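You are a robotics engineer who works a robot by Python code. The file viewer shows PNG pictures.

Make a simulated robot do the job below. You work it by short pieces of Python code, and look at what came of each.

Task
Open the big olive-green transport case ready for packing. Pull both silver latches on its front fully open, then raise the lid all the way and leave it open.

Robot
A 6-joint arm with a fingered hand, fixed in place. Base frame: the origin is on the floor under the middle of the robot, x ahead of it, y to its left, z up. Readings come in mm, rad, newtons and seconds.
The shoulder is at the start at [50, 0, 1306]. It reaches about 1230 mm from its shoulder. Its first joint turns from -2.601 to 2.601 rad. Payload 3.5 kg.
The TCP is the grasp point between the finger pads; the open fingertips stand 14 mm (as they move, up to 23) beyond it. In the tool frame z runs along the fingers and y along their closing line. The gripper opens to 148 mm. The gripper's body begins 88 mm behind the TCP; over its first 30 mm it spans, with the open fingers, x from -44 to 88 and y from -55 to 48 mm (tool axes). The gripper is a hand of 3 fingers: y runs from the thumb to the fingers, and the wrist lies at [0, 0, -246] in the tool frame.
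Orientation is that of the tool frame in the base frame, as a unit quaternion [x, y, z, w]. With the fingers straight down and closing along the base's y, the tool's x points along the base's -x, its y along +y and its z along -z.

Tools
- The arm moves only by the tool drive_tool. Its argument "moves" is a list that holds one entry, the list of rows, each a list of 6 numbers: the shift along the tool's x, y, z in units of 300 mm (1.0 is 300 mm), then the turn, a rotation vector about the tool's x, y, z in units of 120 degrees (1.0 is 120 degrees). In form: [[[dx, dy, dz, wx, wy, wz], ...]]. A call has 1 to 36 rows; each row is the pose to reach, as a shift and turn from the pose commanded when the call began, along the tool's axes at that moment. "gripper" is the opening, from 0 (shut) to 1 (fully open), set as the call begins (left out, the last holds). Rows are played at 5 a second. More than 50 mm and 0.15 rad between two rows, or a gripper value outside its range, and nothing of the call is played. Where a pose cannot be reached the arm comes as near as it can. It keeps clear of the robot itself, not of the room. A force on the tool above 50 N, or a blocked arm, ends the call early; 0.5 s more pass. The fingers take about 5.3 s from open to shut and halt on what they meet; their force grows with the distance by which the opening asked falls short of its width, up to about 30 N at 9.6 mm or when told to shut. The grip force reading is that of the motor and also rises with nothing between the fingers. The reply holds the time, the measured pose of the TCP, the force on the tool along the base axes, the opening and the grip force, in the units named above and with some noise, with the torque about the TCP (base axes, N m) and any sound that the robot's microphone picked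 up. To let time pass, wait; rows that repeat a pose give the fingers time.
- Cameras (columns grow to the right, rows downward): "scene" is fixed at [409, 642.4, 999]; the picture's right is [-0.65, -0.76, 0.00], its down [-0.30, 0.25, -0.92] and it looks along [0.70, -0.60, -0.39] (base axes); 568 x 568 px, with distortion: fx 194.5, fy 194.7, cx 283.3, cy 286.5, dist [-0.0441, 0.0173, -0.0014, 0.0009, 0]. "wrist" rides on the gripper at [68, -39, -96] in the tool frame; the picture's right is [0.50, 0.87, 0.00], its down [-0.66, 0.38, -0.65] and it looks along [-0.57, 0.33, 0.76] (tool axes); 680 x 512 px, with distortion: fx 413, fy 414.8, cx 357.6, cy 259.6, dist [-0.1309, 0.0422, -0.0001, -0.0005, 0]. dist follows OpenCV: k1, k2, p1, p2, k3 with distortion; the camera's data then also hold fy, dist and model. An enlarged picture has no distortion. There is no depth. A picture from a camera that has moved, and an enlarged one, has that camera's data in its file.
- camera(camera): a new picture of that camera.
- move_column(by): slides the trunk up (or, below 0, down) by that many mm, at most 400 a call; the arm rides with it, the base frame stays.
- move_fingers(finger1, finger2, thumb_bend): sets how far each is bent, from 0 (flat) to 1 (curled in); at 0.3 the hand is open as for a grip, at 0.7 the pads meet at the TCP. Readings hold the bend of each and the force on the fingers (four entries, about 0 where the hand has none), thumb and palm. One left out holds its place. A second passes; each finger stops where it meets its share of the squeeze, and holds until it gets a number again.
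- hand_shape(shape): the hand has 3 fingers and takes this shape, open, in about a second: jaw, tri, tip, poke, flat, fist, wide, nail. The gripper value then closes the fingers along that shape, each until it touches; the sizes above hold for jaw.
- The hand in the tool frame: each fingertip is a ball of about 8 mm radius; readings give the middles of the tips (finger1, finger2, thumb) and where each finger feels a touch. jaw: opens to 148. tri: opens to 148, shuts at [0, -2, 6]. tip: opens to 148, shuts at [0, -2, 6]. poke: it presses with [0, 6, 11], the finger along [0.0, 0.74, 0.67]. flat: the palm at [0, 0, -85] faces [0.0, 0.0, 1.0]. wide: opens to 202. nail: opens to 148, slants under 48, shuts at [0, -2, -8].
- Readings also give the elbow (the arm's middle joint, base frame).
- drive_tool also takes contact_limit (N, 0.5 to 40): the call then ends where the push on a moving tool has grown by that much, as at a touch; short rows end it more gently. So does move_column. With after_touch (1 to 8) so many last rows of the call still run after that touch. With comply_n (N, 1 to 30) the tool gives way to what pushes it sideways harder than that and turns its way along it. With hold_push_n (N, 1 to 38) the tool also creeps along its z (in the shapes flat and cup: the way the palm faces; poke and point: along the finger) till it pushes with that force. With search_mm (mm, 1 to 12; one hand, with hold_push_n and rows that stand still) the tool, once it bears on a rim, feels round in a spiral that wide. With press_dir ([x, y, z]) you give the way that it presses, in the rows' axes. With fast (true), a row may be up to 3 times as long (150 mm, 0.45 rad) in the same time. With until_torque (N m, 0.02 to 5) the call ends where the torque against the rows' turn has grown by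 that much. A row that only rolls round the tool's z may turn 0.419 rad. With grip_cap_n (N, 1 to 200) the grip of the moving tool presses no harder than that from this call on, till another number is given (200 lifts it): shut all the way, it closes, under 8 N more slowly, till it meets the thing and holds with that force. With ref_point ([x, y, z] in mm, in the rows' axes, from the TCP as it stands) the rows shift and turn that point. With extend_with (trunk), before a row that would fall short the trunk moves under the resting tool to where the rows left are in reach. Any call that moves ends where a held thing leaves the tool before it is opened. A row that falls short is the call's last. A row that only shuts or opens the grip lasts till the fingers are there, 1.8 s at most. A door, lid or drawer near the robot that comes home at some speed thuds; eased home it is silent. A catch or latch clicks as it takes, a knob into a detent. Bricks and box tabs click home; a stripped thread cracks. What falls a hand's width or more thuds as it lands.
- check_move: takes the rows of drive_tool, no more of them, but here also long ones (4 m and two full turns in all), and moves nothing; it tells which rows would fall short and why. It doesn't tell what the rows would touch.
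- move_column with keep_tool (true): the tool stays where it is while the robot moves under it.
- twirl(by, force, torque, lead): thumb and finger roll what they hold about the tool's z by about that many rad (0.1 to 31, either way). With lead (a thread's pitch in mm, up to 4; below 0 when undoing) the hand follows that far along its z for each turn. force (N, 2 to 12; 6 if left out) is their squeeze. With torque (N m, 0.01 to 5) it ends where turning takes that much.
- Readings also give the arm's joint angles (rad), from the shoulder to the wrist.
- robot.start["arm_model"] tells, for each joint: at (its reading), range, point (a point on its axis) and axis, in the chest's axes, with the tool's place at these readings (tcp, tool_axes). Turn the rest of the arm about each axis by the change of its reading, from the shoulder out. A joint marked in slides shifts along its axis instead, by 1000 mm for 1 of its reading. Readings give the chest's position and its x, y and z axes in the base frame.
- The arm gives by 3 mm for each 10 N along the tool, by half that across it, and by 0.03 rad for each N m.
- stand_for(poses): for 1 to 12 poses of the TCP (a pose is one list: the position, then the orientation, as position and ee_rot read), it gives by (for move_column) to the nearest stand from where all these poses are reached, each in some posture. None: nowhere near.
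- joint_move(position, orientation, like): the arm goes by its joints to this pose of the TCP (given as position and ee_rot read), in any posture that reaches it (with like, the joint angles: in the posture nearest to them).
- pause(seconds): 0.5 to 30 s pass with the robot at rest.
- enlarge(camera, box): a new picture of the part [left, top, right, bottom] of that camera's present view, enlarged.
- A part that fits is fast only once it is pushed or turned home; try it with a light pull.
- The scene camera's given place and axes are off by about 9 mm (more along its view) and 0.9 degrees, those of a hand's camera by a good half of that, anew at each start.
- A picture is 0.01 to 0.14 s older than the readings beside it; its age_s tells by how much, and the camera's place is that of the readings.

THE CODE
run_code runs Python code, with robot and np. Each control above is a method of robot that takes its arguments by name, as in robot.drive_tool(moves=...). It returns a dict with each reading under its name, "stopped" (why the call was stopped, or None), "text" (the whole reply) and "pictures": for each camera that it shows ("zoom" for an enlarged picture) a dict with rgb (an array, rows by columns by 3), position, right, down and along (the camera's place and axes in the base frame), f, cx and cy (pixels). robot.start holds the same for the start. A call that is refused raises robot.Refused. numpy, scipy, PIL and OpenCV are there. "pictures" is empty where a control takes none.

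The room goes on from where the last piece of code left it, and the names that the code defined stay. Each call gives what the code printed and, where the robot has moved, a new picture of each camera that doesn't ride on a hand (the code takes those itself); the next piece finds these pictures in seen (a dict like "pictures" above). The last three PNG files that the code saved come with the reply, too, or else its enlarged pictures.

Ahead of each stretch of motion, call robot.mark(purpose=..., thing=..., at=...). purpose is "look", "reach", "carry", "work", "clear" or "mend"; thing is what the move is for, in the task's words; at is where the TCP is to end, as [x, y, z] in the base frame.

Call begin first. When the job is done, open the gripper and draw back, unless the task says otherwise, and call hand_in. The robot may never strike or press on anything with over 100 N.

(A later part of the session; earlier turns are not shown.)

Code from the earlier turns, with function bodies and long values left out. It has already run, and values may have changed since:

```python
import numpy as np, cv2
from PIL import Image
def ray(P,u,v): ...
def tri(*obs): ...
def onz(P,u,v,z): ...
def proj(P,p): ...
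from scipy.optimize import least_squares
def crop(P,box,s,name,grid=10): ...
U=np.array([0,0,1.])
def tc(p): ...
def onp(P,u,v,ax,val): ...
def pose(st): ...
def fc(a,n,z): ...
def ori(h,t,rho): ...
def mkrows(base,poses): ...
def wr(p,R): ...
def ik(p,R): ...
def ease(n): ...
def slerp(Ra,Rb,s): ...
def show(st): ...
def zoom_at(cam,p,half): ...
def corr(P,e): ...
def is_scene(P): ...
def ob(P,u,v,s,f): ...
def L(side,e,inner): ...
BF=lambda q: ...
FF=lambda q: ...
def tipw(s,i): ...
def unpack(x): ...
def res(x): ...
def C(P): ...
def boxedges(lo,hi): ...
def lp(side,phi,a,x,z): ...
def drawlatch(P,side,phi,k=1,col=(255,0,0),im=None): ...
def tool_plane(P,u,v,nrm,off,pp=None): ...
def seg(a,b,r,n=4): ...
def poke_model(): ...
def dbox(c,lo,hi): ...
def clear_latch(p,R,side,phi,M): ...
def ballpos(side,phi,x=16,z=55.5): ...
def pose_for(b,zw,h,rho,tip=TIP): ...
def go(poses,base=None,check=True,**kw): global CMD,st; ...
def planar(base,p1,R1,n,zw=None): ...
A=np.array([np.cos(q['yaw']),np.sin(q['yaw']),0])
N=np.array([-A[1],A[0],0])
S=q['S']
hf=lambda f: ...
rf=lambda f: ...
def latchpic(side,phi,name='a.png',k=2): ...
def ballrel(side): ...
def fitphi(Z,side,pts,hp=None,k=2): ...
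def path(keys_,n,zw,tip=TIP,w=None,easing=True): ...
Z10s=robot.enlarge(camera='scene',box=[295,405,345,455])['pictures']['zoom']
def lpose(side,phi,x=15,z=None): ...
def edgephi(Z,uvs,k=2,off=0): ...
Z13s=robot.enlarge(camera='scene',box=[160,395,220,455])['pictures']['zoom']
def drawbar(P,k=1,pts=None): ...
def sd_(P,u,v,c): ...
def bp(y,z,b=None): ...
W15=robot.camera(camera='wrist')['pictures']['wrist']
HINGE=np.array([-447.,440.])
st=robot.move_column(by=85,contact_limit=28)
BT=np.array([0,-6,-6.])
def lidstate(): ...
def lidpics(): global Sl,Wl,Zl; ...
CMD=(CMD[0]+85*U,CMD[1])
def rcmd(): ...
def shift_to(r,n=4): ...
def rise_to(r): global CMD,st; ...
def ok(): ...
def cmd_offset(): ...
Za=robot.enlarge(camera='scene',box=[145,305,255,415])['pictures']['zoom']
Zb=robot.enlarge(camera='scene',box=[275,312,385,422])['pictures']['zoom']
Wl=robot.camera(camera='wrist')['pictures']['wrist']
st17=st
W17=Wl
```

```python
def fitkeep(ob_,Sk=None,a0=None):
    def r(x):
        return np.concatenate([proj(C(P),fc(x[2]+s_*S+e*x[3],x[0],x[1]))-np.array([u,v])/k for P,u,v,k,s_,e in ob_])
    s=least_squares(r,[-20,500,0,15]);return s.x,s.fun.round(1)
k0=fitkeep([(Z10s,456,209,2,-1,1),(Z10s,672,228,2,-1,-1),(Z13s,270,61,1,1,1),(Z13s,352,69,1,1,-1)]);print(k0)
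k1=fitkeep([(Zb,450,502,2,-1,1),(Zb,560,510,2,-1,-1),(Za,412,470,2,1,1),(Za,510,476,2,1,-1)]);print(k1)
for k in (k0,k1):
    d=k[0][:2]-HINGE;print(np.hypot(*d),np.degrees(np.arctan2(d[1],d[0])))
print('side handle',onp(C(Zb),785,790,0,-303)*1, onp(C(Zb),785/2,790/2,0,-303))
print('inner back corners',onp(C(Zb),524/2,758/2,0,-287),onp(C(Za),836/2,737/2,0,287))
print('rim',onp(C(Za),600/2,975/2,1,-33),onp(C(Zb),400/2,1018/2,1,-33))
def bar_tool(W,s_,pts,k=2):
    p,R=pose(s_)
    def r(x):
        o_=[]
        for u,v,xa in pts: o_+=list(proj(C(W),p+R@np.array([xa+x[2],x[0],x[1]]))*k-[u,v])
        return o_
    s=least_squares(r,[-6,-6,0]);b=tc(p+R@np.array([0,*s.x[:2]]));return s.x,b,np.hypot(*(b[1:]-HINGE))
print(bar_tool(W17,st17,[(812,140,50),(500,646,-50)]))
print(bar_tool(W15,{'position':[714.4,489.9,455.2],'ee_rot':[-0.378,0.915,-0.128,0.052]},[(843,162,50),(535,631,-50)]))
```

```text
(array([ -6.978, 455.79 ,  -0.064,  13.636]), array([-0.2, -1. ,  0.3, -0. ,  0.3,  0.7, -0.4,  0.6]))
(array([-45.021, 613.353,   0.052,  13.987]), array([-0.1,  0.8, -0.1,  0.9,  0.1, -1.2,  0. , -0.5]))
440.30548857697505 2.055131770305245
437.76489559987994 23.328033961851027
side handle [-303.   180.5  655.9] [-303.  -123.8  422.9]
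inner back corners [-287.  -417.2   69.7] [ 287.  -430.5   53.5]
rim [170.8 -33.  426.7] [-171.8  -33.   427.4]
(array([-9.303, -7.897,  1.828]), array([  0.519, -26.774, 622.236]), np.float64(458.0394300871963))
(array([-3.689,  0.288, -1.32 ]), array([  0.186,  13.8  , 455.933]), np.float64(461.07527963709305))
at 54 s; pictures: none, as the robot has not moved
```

```python
HINGE=np.array([-447.,432.])
CMD=(CMD[0]-1.0*U,CMD[1])
shift_to(447,3);ok()
rise_to(467);ok()
lidpics()
```

```text
r_cmd 472.73614299217235 dn -28.195390547819137
rows 3 max step 14.1 0
t 54.8 stopped None 
 tcp [749.2 453.6 614.2] case [ -0.734 -32.852 614.2  ] wrist z 850.6 chest [-1.0, 0.7, 849.4] 
 F(a,n,z) [ 0.889 10.68  -1.6  ] ff [4.0, 5.6, 0.0, 0.1, 0.1, 0.0] tips [[5.4, -2.1, 4.3], [-5.9, -1.9, 4.4], [-0.1, -10.9, 2.6]] 
 thumb [ -0.623 -44.046 614.712] q [-0.651, 0.0, 0.19, 0.194, -0.276, -1.536, -1.695]
  touch [[21.0, 1.4, -12.9], [-21.6, 1.9, -14.0], None]
  joints allow a turn about the tool's z of [4.712, -1.222]
 err [-0.734  4.391  1.883] [0.001 0.001 0.001]
bar [ -0.726 -36.961 621.624] r 451.8 ang 24.8 Fr 9.0 Ft -5.9 Ftool [-0.899 10.705 -1.413] tilt 16.0
dz 43.61617337640416
t 55.6 stopped the held thing left the tool; the commanded pose is now the measured one 
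 tcp [750.2 451.7 614. ] case [ -1.365 -34.904 614.   ] wrist z 850.0 chest [-0.6, 0.7, 849.1] 
 F(a,n,z) [ 0.269  4.951 -2.7  ] ff [2.1, 3.6, 0.1, 0.0, 0.0, 0.0] tips [[5.4, -2.1, 4.3], [-5.9, -1.9, 4.4], [-0.1, -10.9, 2.6]] 
 thumb [ -1.256 -46.095 614.574] q [-0.656, 0.0, 0.188, 0.192, -0.281, -1.536, -1.695]
  touch [[21.4, 1.6, -16.1], [-21.8, 2.4, -16.6], None]
bar [ -1.341 -38.972 621.446] r 449.9 ang 24.9 Fr 3.4 Ft -4.5 Ftool [-0.279  5.51   1.196] tilt 16.4
err [ -1.365   2.338 -41.933]
Traceback (most recent call last):
  File "code43", line 4, in <module>
    rise_to(467);ok()
                 ~~^^
  File "code40", line 1, in ok
    def ok(): assert np.linalg.norm(st['wrist_force'])<28 and st['stopped'] is None and max(st['finger forces'])>0.8
                     ^^^^^^^^^^^^^^^^^^^^^^^^^^^^^^^^^^^^^^^^^^^^^^^^^^^^^^^^^^^^^^^^^^^^^^^^^^^^^^^^^^^^^^^^^^^^^^^
AssertionError
at 56 s; pictures: scene
```

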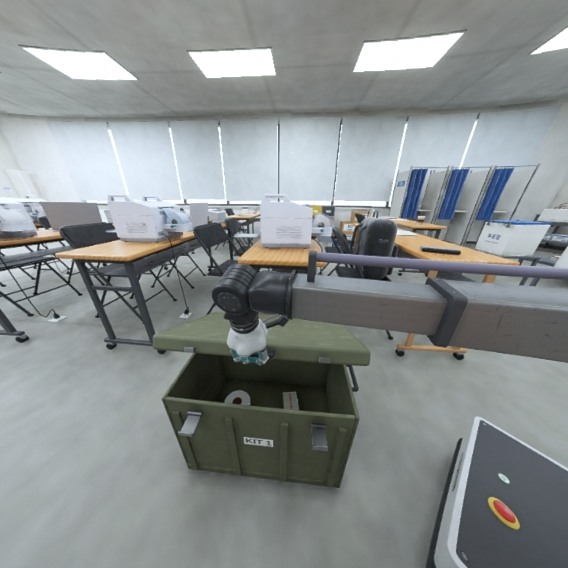

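```python
print(st['width'],st['grip_force']);o_=cmd_offset();print(o_)
p,R=pose(st);CMD=(p+o_[0]*A+o_[1]*N+o_[2]*U,R);print(rcmd())
lidpics()
```

```text
8.5 30.0
[-0.342 -1.128  0.217]
(np.float64(448.9319118335495), array([ -1.683, -40.1  , 621.663]))
at 56 s; pictures: scene, a.png, b.png
```

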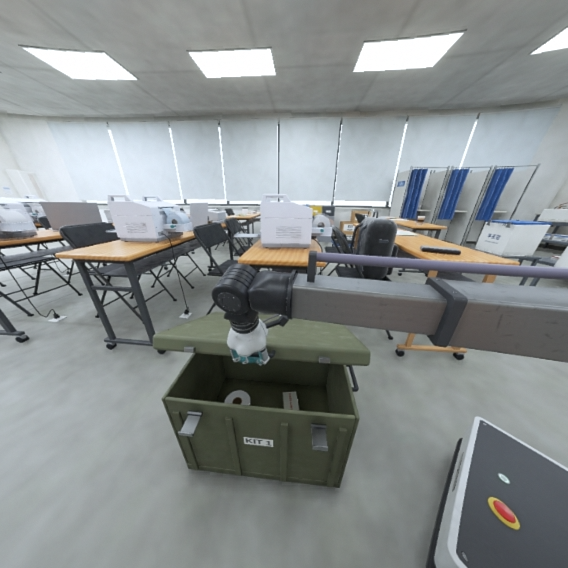

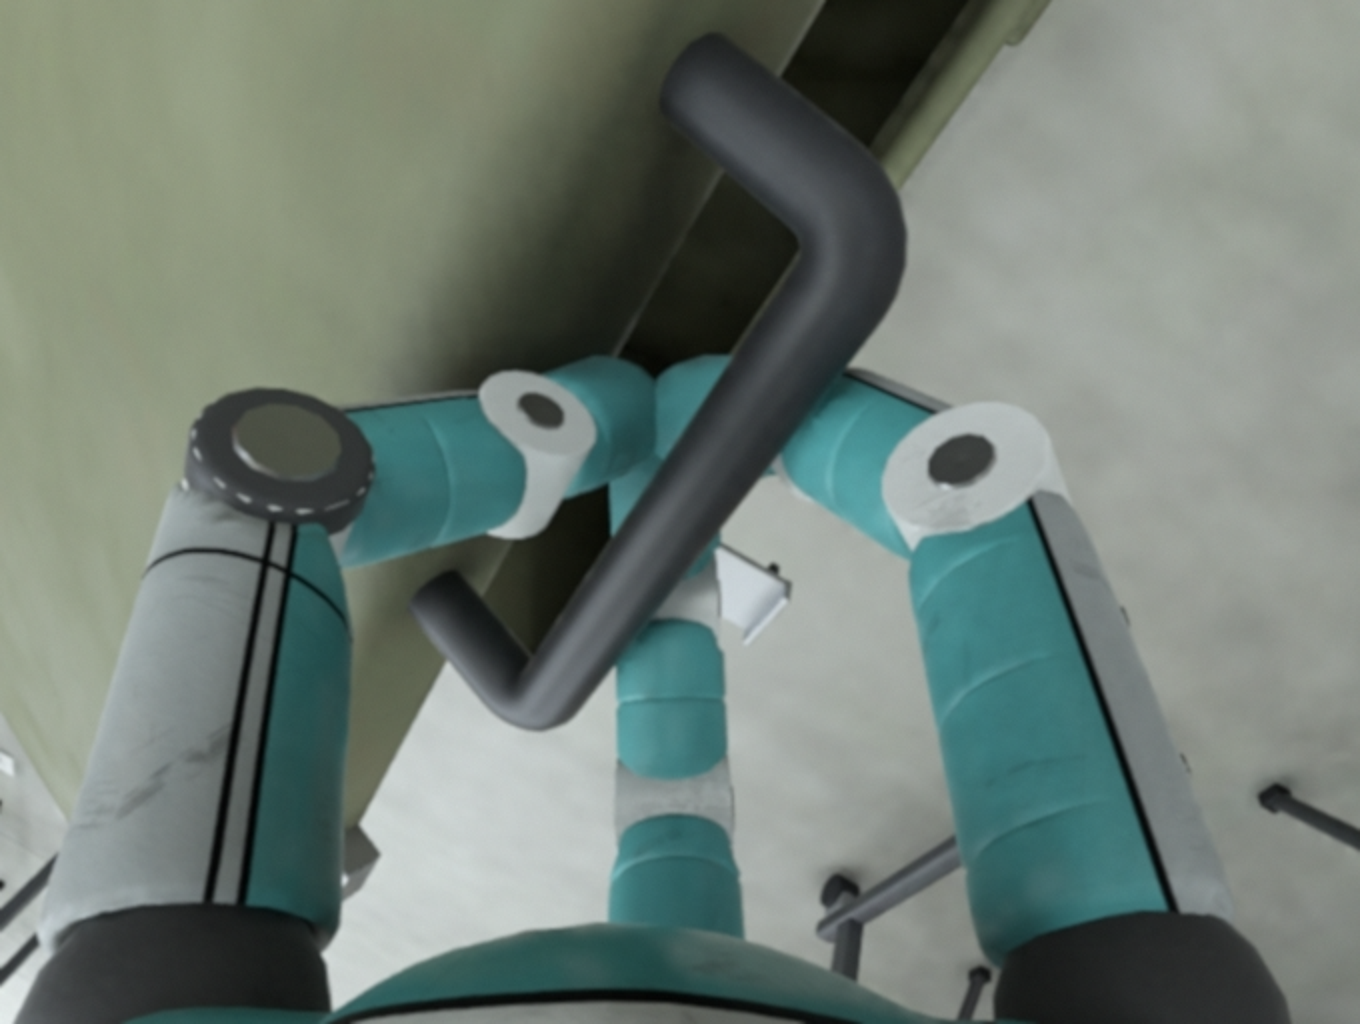

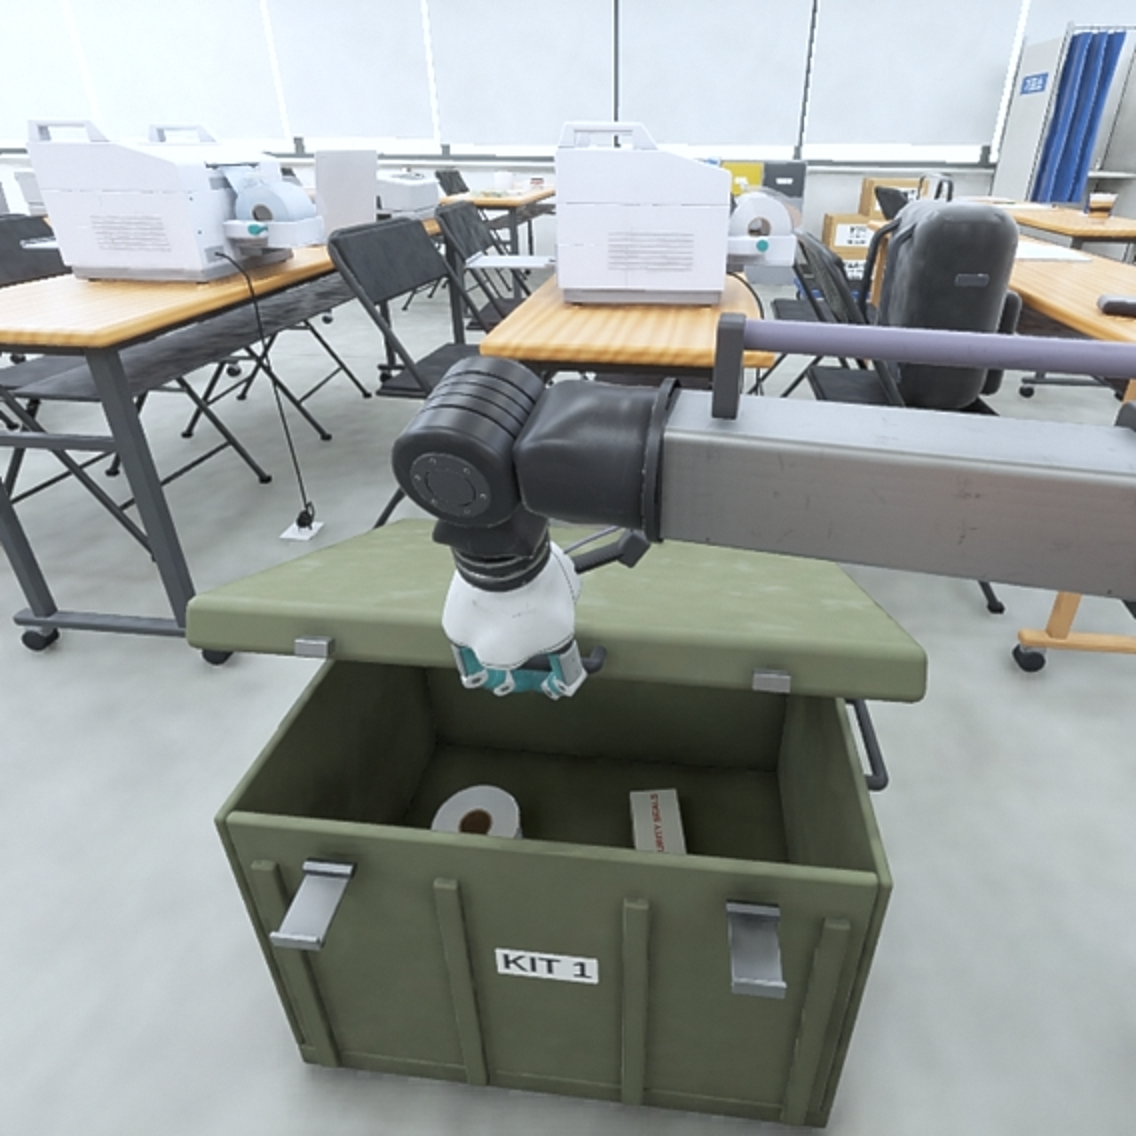

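```python
def resync():
    global CMD
    o_=cmd_offset();p,R=pose(st);CMD=(p+o_[0]*A+o_[1]*N+o_[2]*U,R);print('resync',o_)
def felt(): return max(st['finger forces'])>0.8 and np.linalg.norm(st['wrist_force'])<30
def rise(r):
    rise_to(r);assert felt()
    if st['stopped']:
        assert 'held thing' in st['stopped'];resync()
        if r-rcmd()[0]>6: rise_to(r);ok()
rise(466)
shift_to(444,3);assert felt()
if st['stopped']: resync()
rise(465)
lidpics()
```

```text
dz 37.46733174346946
t 57.3 stopped None 
 tcp [756.1 447.4 649.8] case [ -0.212 -42.113 649.8  ] wrist z 886.4 chest [1.3, 0.1, 886.2] 
 F(a,n,z) [  0.758 -17.676 -13.3  ] ff [0.0, 0.0, 0.0, 0.0, 31.1, 0.0] tips [[6.1, -3.9, 2.6], [-3.4, -3.9, 3.2], [-0.2, -13.8, 3.7]] 
 thumb [ -0.038 -56.399 650.017] q [-0.648, 0.0, 0.19, 0.194, -0.276, -1.534, -1.702]
  touch [None, None, [-0.2, -12.1, -2.7]]
bar [ -0.211 -46.243 657.213] r 459.7 ang 29.3 Fr -21.9 Ft -2.9 Ftool [ -0.807 -13.361  17.628] tilt 15.9
err [ 1.494 -6.082 -1.884]
r_cmd 466.0 dn -25.39296084417761
rows 3 max step 12.7 0
t 59.2 stopped stopped in row 3: the held thing left the tool; the commanded pose is now the measured one 
 tcp [765.5 435.2 650.4] case [ -2.148 -57.392 650.4  ] wrist z 886.7 chest [-0.5, -0.2, 887.6] 
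 F(a,n,z) [-0.294  3.959 -2.6  ] ff [2.2, 2.4, 0.0, 0.1, 0.1, 0.1] tips [[5.0, -2.1, 3.5], [-4.5, -0.6, 3.9], [0.3, -11.2, 2.4]] 
 thumb [ -2.438 -68.818 651.209] q [-0.628, 0.0, 0.19, 0.194, -0.279, -1.529, -1.719]
  touch [[23.2, 2.5, -18.0], [-23.6, 3.2, -18.0], None]
  joints allow a turn about the tool's z of [4.712, -1.222]
  stopped in row 3 the held thing left the tool; the commanded pose is now the measured one
 err [-0.442  4.032 -1.284] [0.004 0.002 0.   ]
bar [ -2.135 -61.488 657.832] r 446.8 ang 30.4 Fr 2.1 Ft -4.2 Ftool [0.288 4.526 1.397] tilt 16.1
resync [ 1.202 -1.026  0.116]
dz 35.57712857425099
t 60.5 stopped None 
 tcp [770.4 434.5 686. ] case [  0.833 -61.344 686.   ] wrist z 922.5 chest [1.6, 0.3, 922.7] 
 F(a,n,z) [-0.697 -3.396 -8.7  ] ff [0.0, 0.2, 0.0, 0.0, 22.9, 0.1] tips [[4.9, -0.8, 2.9], [-4.5, -0.1, 2.8], [-0.3, -16.6, 4.5]] 
 thumb [  1.069 -78.542 686.247] q [-0.623, 0.0, 0.192, 0.195, -0.278, -1.529, -1.723]
  touch [None, None, [-0.2, -14.5, -1.0]]
bar [  0.83  -65.459 693.421] r 462.5 ang 34.4 Fr -7.7 Ft -5.3 Ftool [ 0.669 -0.87   9.301] tilt 16.0
err [ 1.779 -2.925 -0.093]
at 61 s; pictures: scene, a.png, b.png
```

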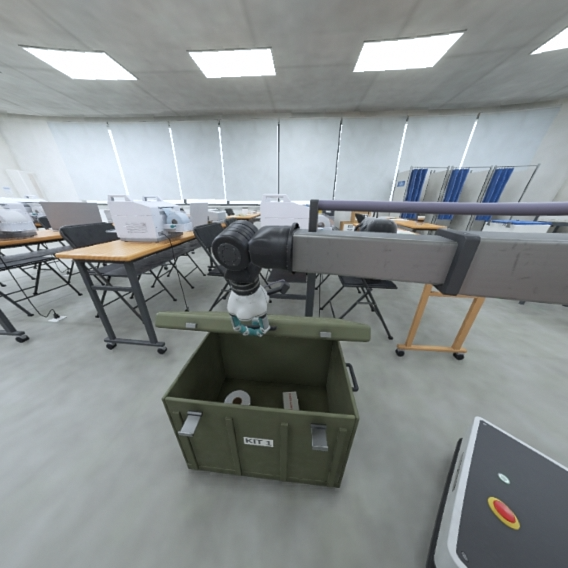

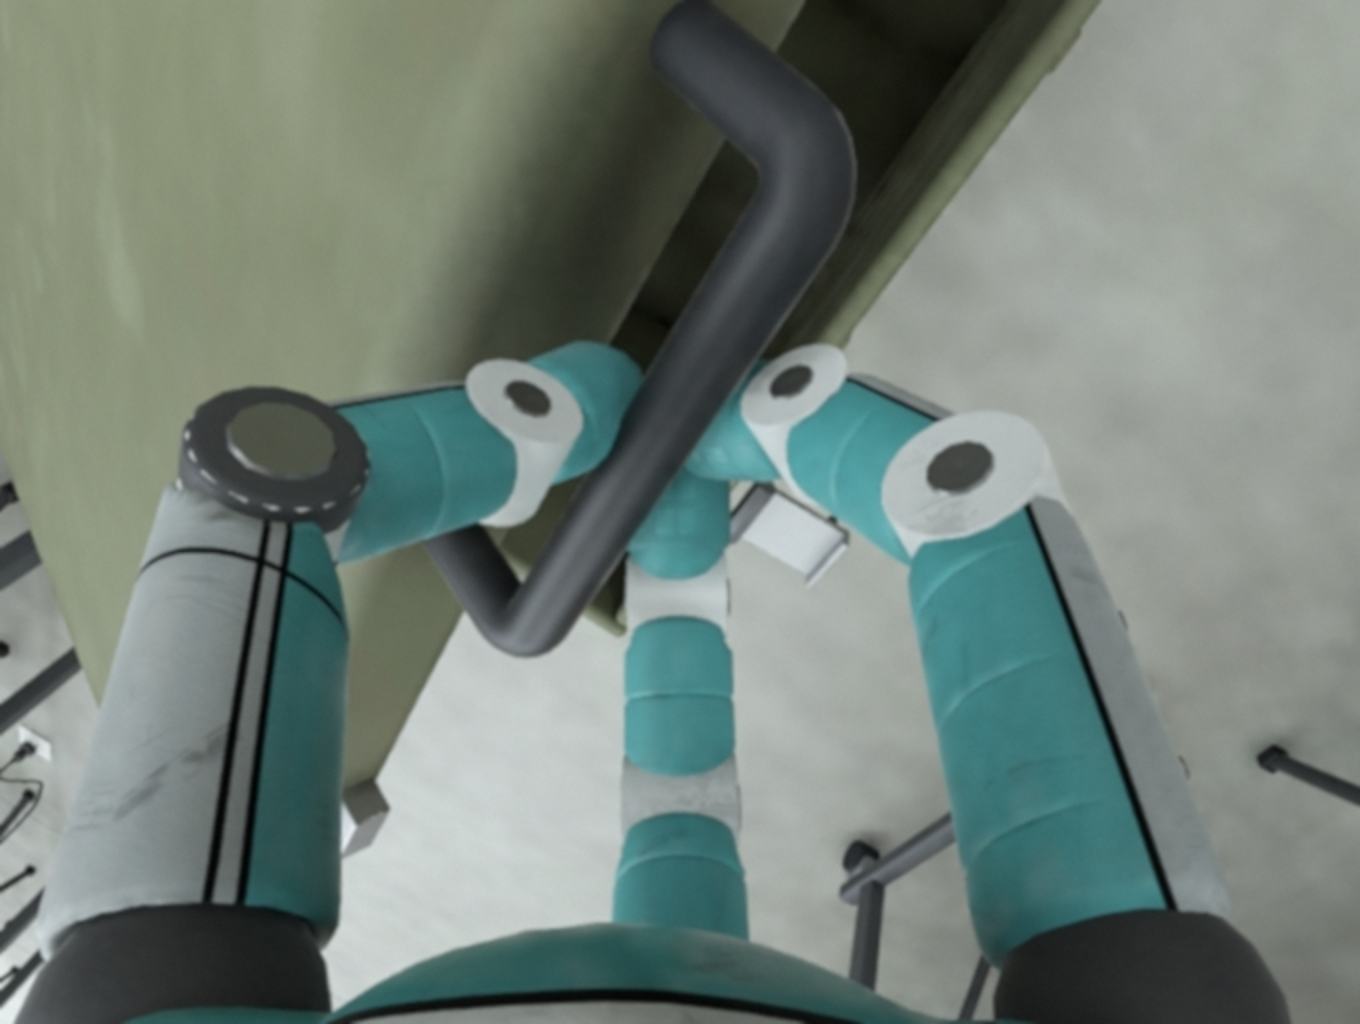

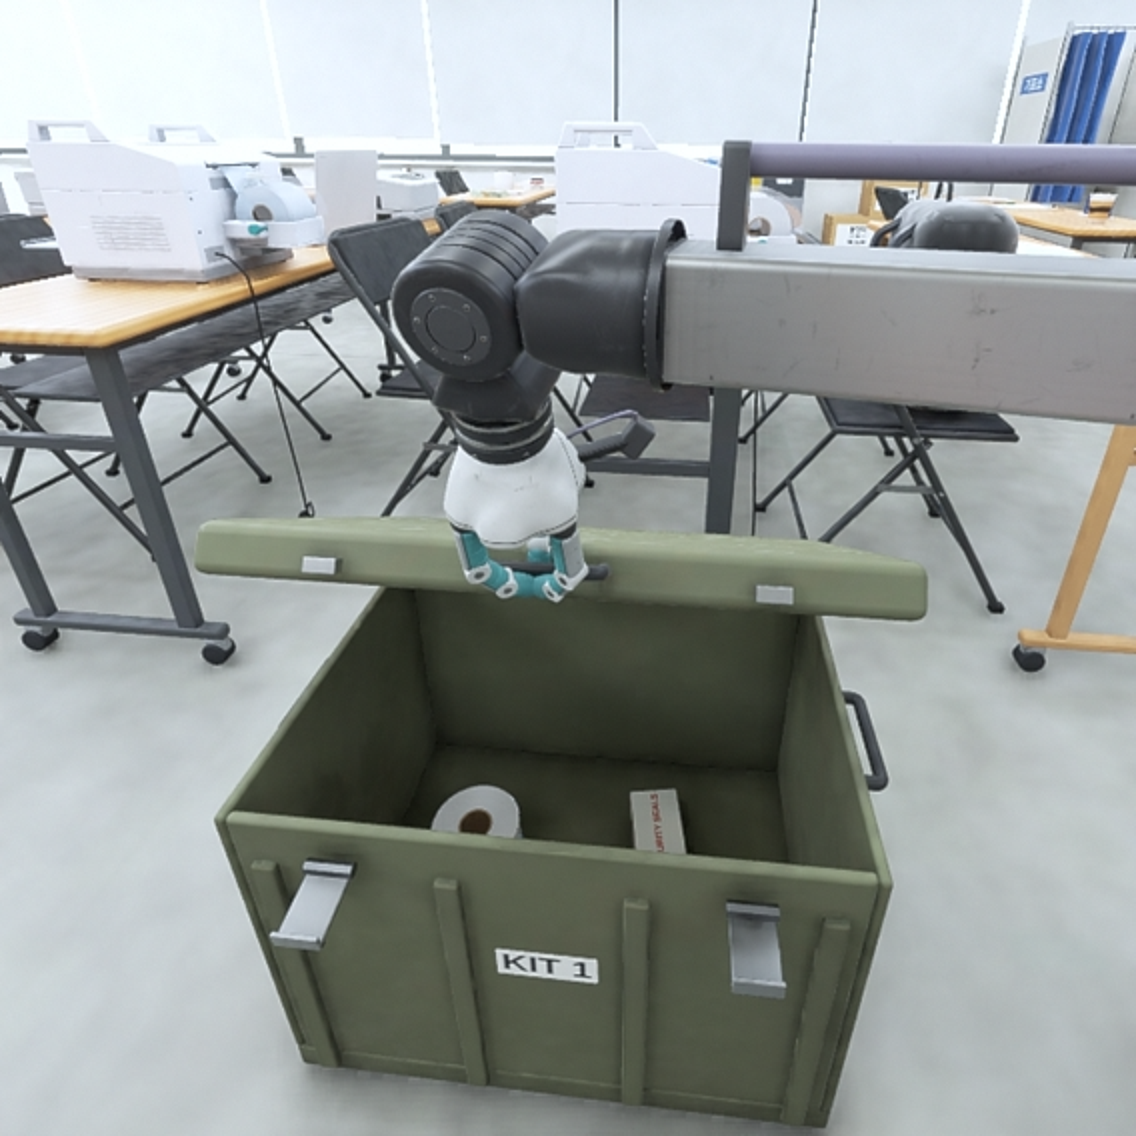

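```python
shift_to(446,3);assert felt()
if st['stopped']: resync()
rise(465.5)
o_=cmd_offset();print(o_,tc(CMD[0])-tc(st['position']))
resync()
zw=wr(*CMD)[2];print('zw',zw,st['chest position'])
def arcpose(ang,r): 
    return pose_for(fc(0,HINGE[0]+r*np.cos(np.radians(ang)),HINGE[1]+r*np.sin(np.radians(ang))),zw,0,0,BT)
for a_ in (40,45,50,60,70,80,90,100,108,113):
    p,R,t=arcpose(a_,463);print(a_,round(t),'gamma',round(a_-3+t-90),ik(p,R))
lidpics()
```

```text
r_cmd 464.99999999999994 dn -23.209784353682004
rows 3 max step 11.6 0
t 62.3 stopped stopped in row 3: the held thing left the tool; the commanded pose is now the measured one 
 tcp [782.  422.  686.8] case [  0.246 -78.387 686.8  ] wrist z 923.2 chest [-1.2, -0.1, 923.2] 
 F(a,n,z) [ 0.554  4.103 -2.7  ] ff [2.1, 3.0, 0.0, 0.0, 0.0, 0.0] tips [[5.8, -0.7, 4.3], [-3.8, -0.7, 3.6], [-0.4, -10.4, 2.0]] 
 thumb [  0.656 -88.934 687.751] q [-0.604, 0.0, 0.194, 0.197, -0.276, -1.522, -1.744]
  touch [[21.1, 2.6, -14.5], [-21.3, 2.1, -13.7], None]
  joints allow a turn about the tool's z of [4.712, -1.222]
  stopped in row 3 the held thing left the tool; the commanded pose is now the measured one
 err [1.192 3.241 0.707] [0.002 0.001 0.   ]
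bar [  0.253 -82.496 694.224] r 449.0 ang 35.7 Fr 1.8 Ft -4.6 Ftool [-0.559  4.688  1.461] tilt 16.0
resync [ 0.072 -0.023 -0.382]
dz 27.71551332669594
t 63.7 stopped None 
 tcp [784.9 418.8 713.9] case [  0.046 -82.701 713.9  ] wrist z 950.2 chest [1.0, 1.3, 950.4] 
 F(a,n,z) [ 1.289 -5.795 -9.3  ] ff [0.0, 0.0, 0.0, 0.0, 24.5, 0.0] tips [[4.7, -1.7, 2.3], [-5.2, -1.5, 2.0], [0.5, -16.6, 3.5]] 
 thumb [ -0.472 -99.619 715.144] q [-0.599, 0.0, 0.194, 0.197, -0.274, -1.522, -1.747]
  touch [None, None, [-0.2, -14.2, -1.0]]
bar [  0.062 -86.801 721.329] r 462.0 ang 38.8 Fr -10.3 Ft -3.6 Ftool [-1.323 -2.987 10.538] tilt 16.1
err [-0.272 -4.291 -0.234]
[-0.008  5.483  0.1  ] [0.272 4.291 0.234]
resync [-0.008  5.483  0.1  ]
zw 950.3452369368883 [1.0, 1.3, 950.4]
40 22 gamma -31 [ -0.617 827.697 950.345  -0.374  -1.51   -1.725]
45 36 gamma -12 [ -0.645 824.108 950.345  -0.622  -1.491  -1.682]
50 46 gamma 3 [ -0.646 824.06  950.345  -0.791  -1.473  -1.667]
60 59 gamma 26 [ -0.607 829.08  950.345  -1.028  -1.42   -1.661]
70 68 gamma 45 [ -0.54  840.988 950.345  -1.181  -1.346  -1.662]
80 74 gamma 61 [ -0.46  860.895 950.345  -1.268  -1.262  -1.666]
90 75 gamma 72 [ -0.376 888.98  950.345  -1.291  -1.178  -1.68 ]
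100 74 gamma 81 [ -0.294 924.591 950.345  -1.247  -1.104  -1.721]
108 70 gamma 85 [ -0.232 958.111 950.345  -1.159  -1.058  -1.782]
113 66 gamma 86 [ -0.194 981.412 950.345  -1.079  -1.039  -1.836]
at 64 s; pictures: scene, a.png, b.png
```

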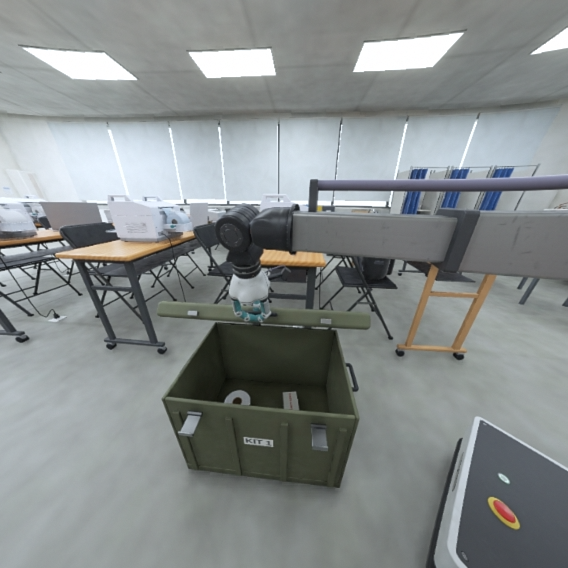

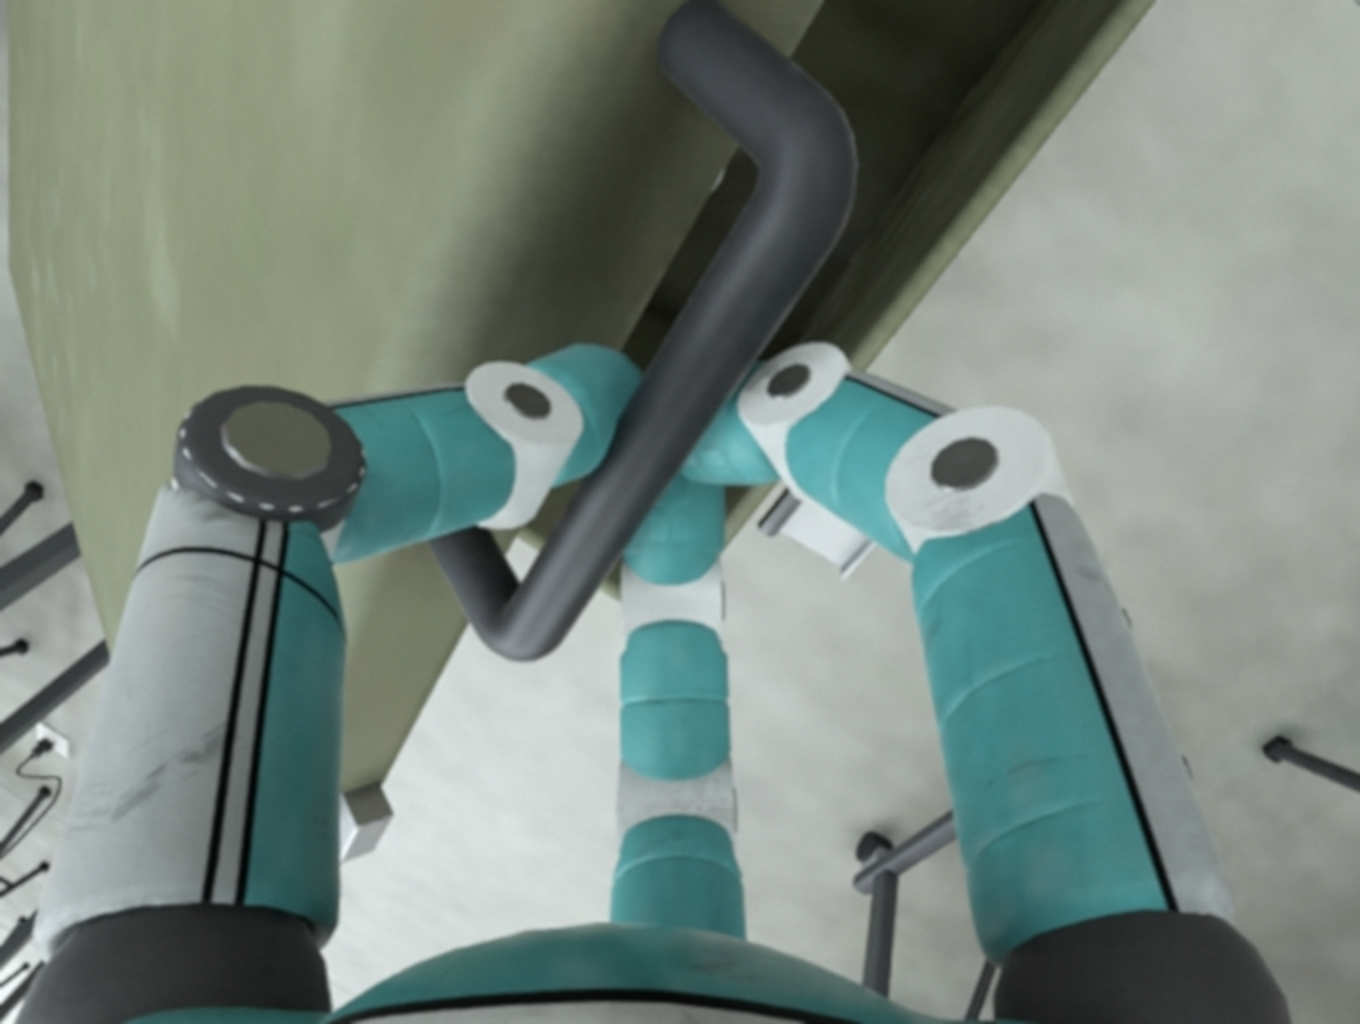

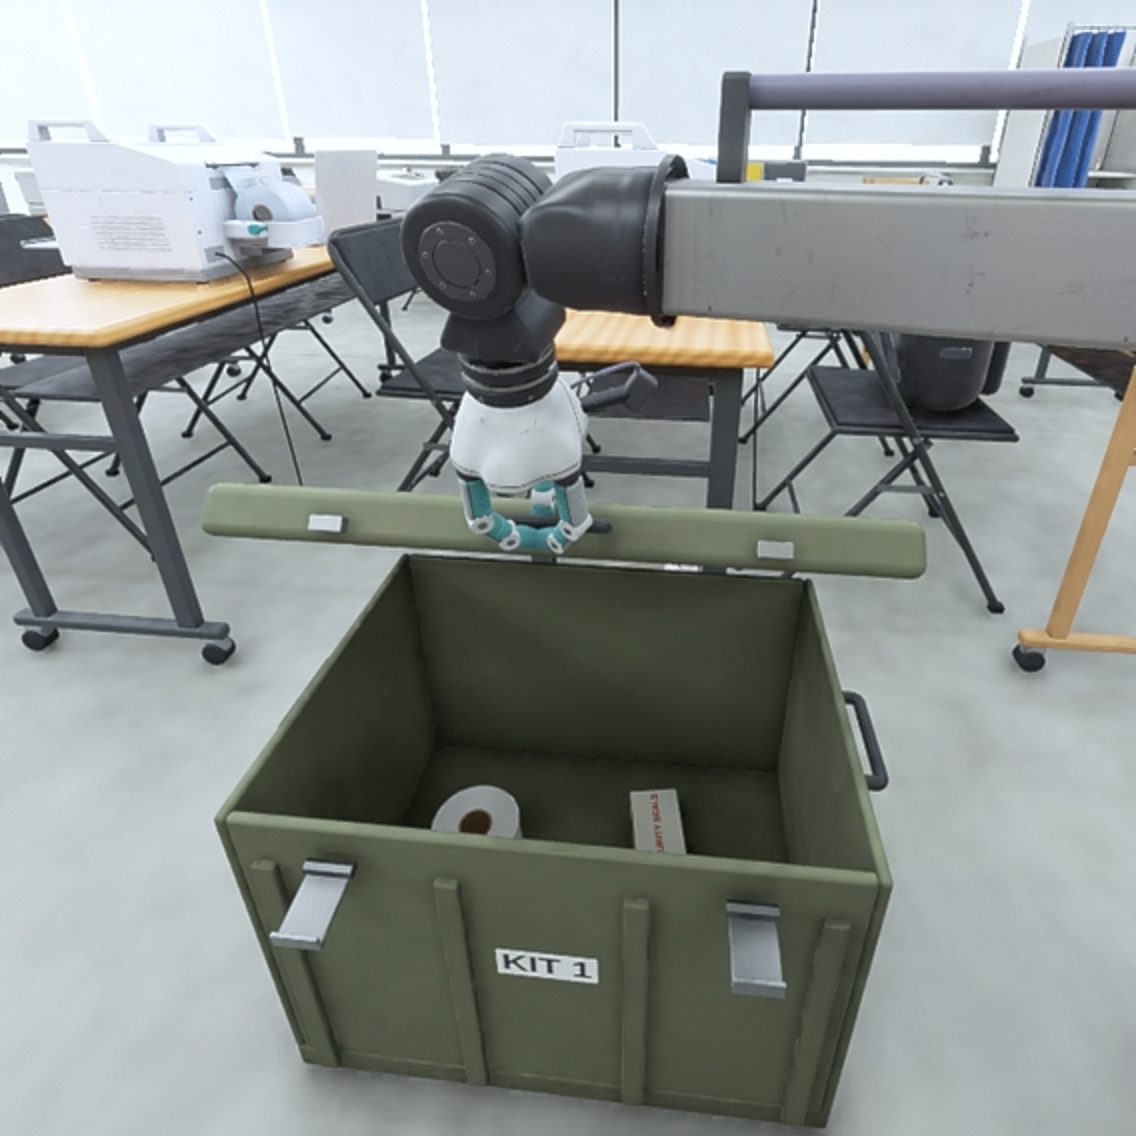

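```python
Zc=robot.enlarge(camera='scene',box=[165,285,235,355])['pictures']['zoom']
Zd=robot.enlarge(camera='scene',box=[290,290,360,360])['pictures']['zoom']
Image.fromarray(Zc['rgb']).resize((1136,1136),Image.BICUBIC).save('a.png');Image.fromarray(Zd['rgb']).resize((1136,1136),Image.BICUBIC).save('b.png')
```

```text
at 64 s; pictures: a.png, b.png
```

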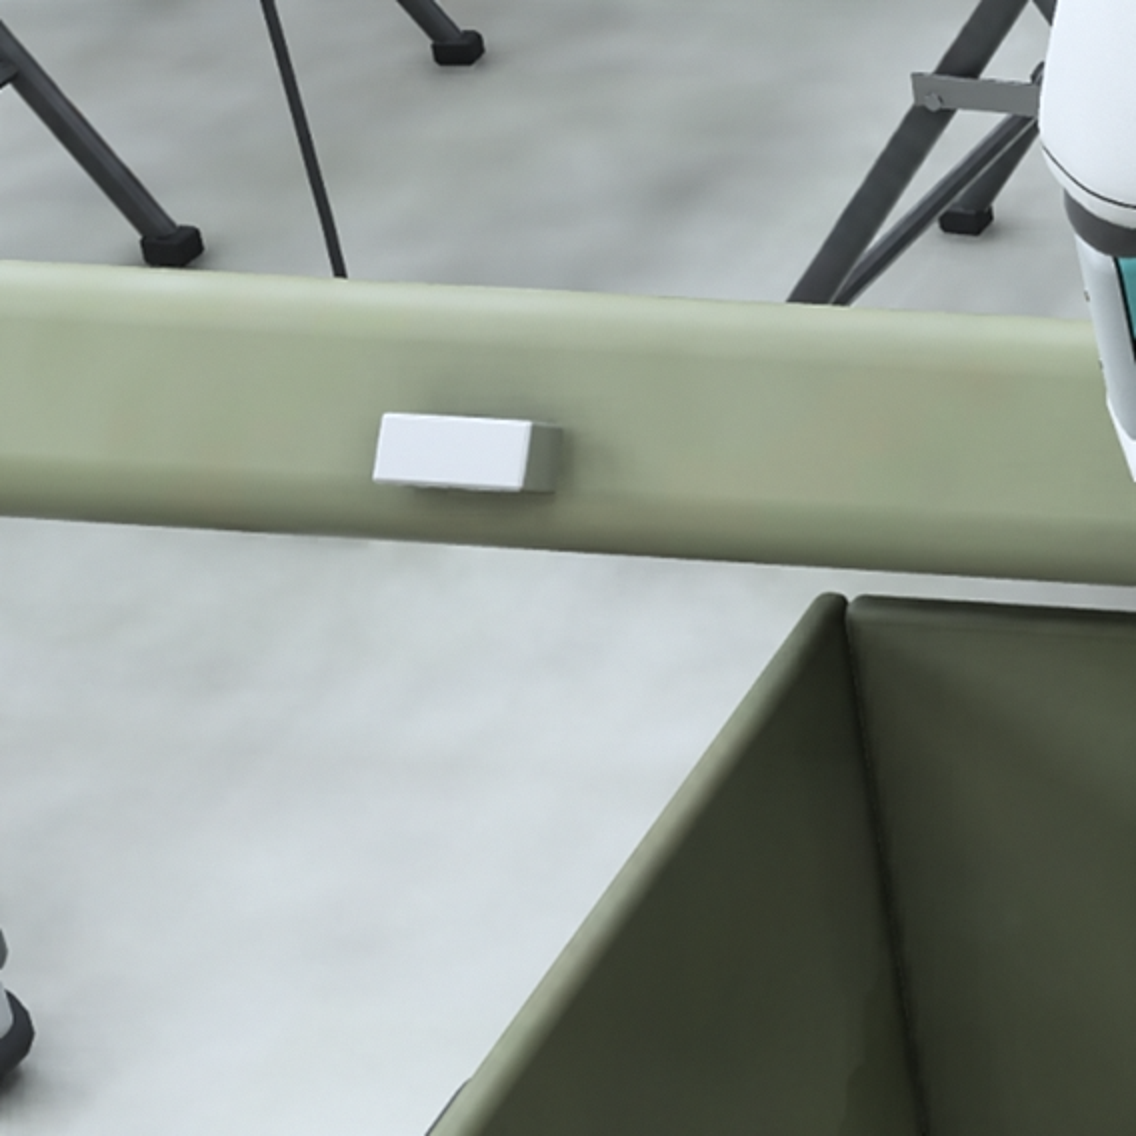

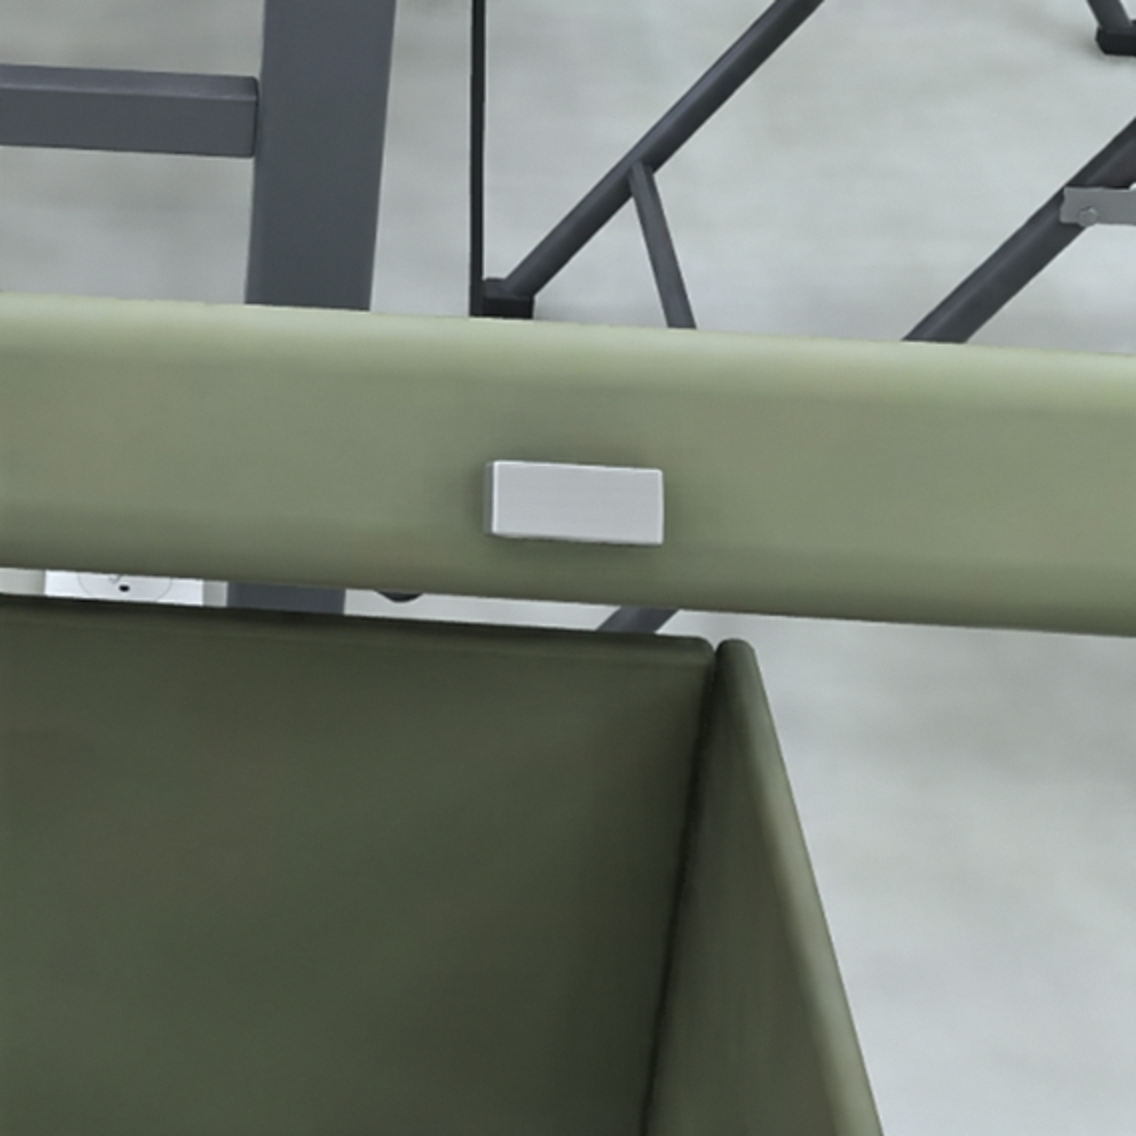

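```python
k2=fitkeep([(Zd,493,460,2,-1,1),(Zd,663,469,2,-1,-1),(Zc,384,412,2,1,1),(Zc,532,420,2,1,-1)]);print(k2)
for k in (k0,k1,k2):
    d=k[0][:2]-HINGE;print(np.hypot(*d),np.degrees(np.arctan2(d[1],d[0])))
for z in (430,434): print('back rim',onp(C(Zc),900/2,597/2,2,z),onp(C(Zd),680/2,636/2,2,z),onp(C(Zc),848/2,605/2,2,z),onp(C(Zd),716/2,650/2,2,z))
K=np.array([k[0][:2] for k in (k0,k1,k2)])
s=least_squares(lambda x:np.r_[(np.hypot(*(K-x[:2]).T)-x[2])/0.5,(x[0]+455)/8,(x[1]-433)/5],[-450,432,440]);print(s.x,s.fun)
print(bar_tool(Wl,st,[(828,140,50),(521,645,-50)]))
```

```text
(array([-102.572,  708.775,    0.048,   13.792]), array([ 0.2, -0.3, -0.2,  0.1, -0.2, -0.1,  0.2,  0.3]))
440.6649076959357 3.094689340006715
440.99404308500317 24.28250381292858
441.853943717095 38.78463373694087
back rim [ 275.2 -445.5  430. ] [-280.8 -445.3  430. ] [ 289.8 -439.4  430. ] [-290.5 -439.4  430. ]
back rim [ 272.5 -439.9  434. ] [-279.6 -439.7  434. ] [ 287.  -433.9  434. ] [-289.2 -433.9  434. ]
[-454.097  431.468  447.735] [ 0.09  -0.094  0.004  0.113 -0.306]
(array([-8.175, -5.792,  2.033]), array([  0.06 , -88.948, 721.732]), np.float64(460.5930981253773))
at 64 s; pictures: none, as the robot has not moved
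```

```python
HINGE=np.array([-454.,431.5])
r0,b=rcmd();a0=np.degrees(np.arctan2(b[2]-HINGE[1],b[1]-HINGE[0]));print(r0,a0)
angs=[a0+0.6,a0+1.6,a0+3.0,43,45.5,48.5,52,56,60,64,68,71.5,74]
rs=[469.5,468,467.5]+[467]*3+[466.5]*7
go([arcpose(a_,r)[:2] for a_,r in zip(angs,rs)],CMD);lidstate()
lidpics()
```

```text
472.1768534885631 37.88125708404075
rows 13 max step 33.3 0.103
t 67.0 stopped None 
 tcp [963.1 243.5 871. ] case [   2.816 -332.656  871.   ] wrist z 952.8 chest [1.5, 0.1, 955.6] 
 F(a,n,z) [ -1.616  -3.752 -19.1  ] ff [0.5, 0.7, 0.1, 0.0, 17.4, 0.0] tips [[5.7, 0.8, 4.7], [-4.5, 1.2, 5.4], [-0.1, -8.8, 2.3]] 
 thumb [   2.895 -337.753  878.534] q [-0.497, 0.0, 0.204, 0.208, -1.22, -1.304, -1.663]
  touch [[20.5, 2.7, -8.9], [-19.7, 3.1, -8.7], [-0.2, -5.6, 0.0]]
  joints allow a turn about the tool's z of [4.538, -1.222]
 err [ 2.816 -3.453 -1.336] [ 0.012  0.011 -0.003]
bar [   2.817 -328.994  878.654] r 464.3 ang 74.4 Fr -19.4 Ft -1.5 Ftool [ 1.628 16.761  9.896] tilt 70.6
at 67 s; pictures: scene, a.png, b.png
```

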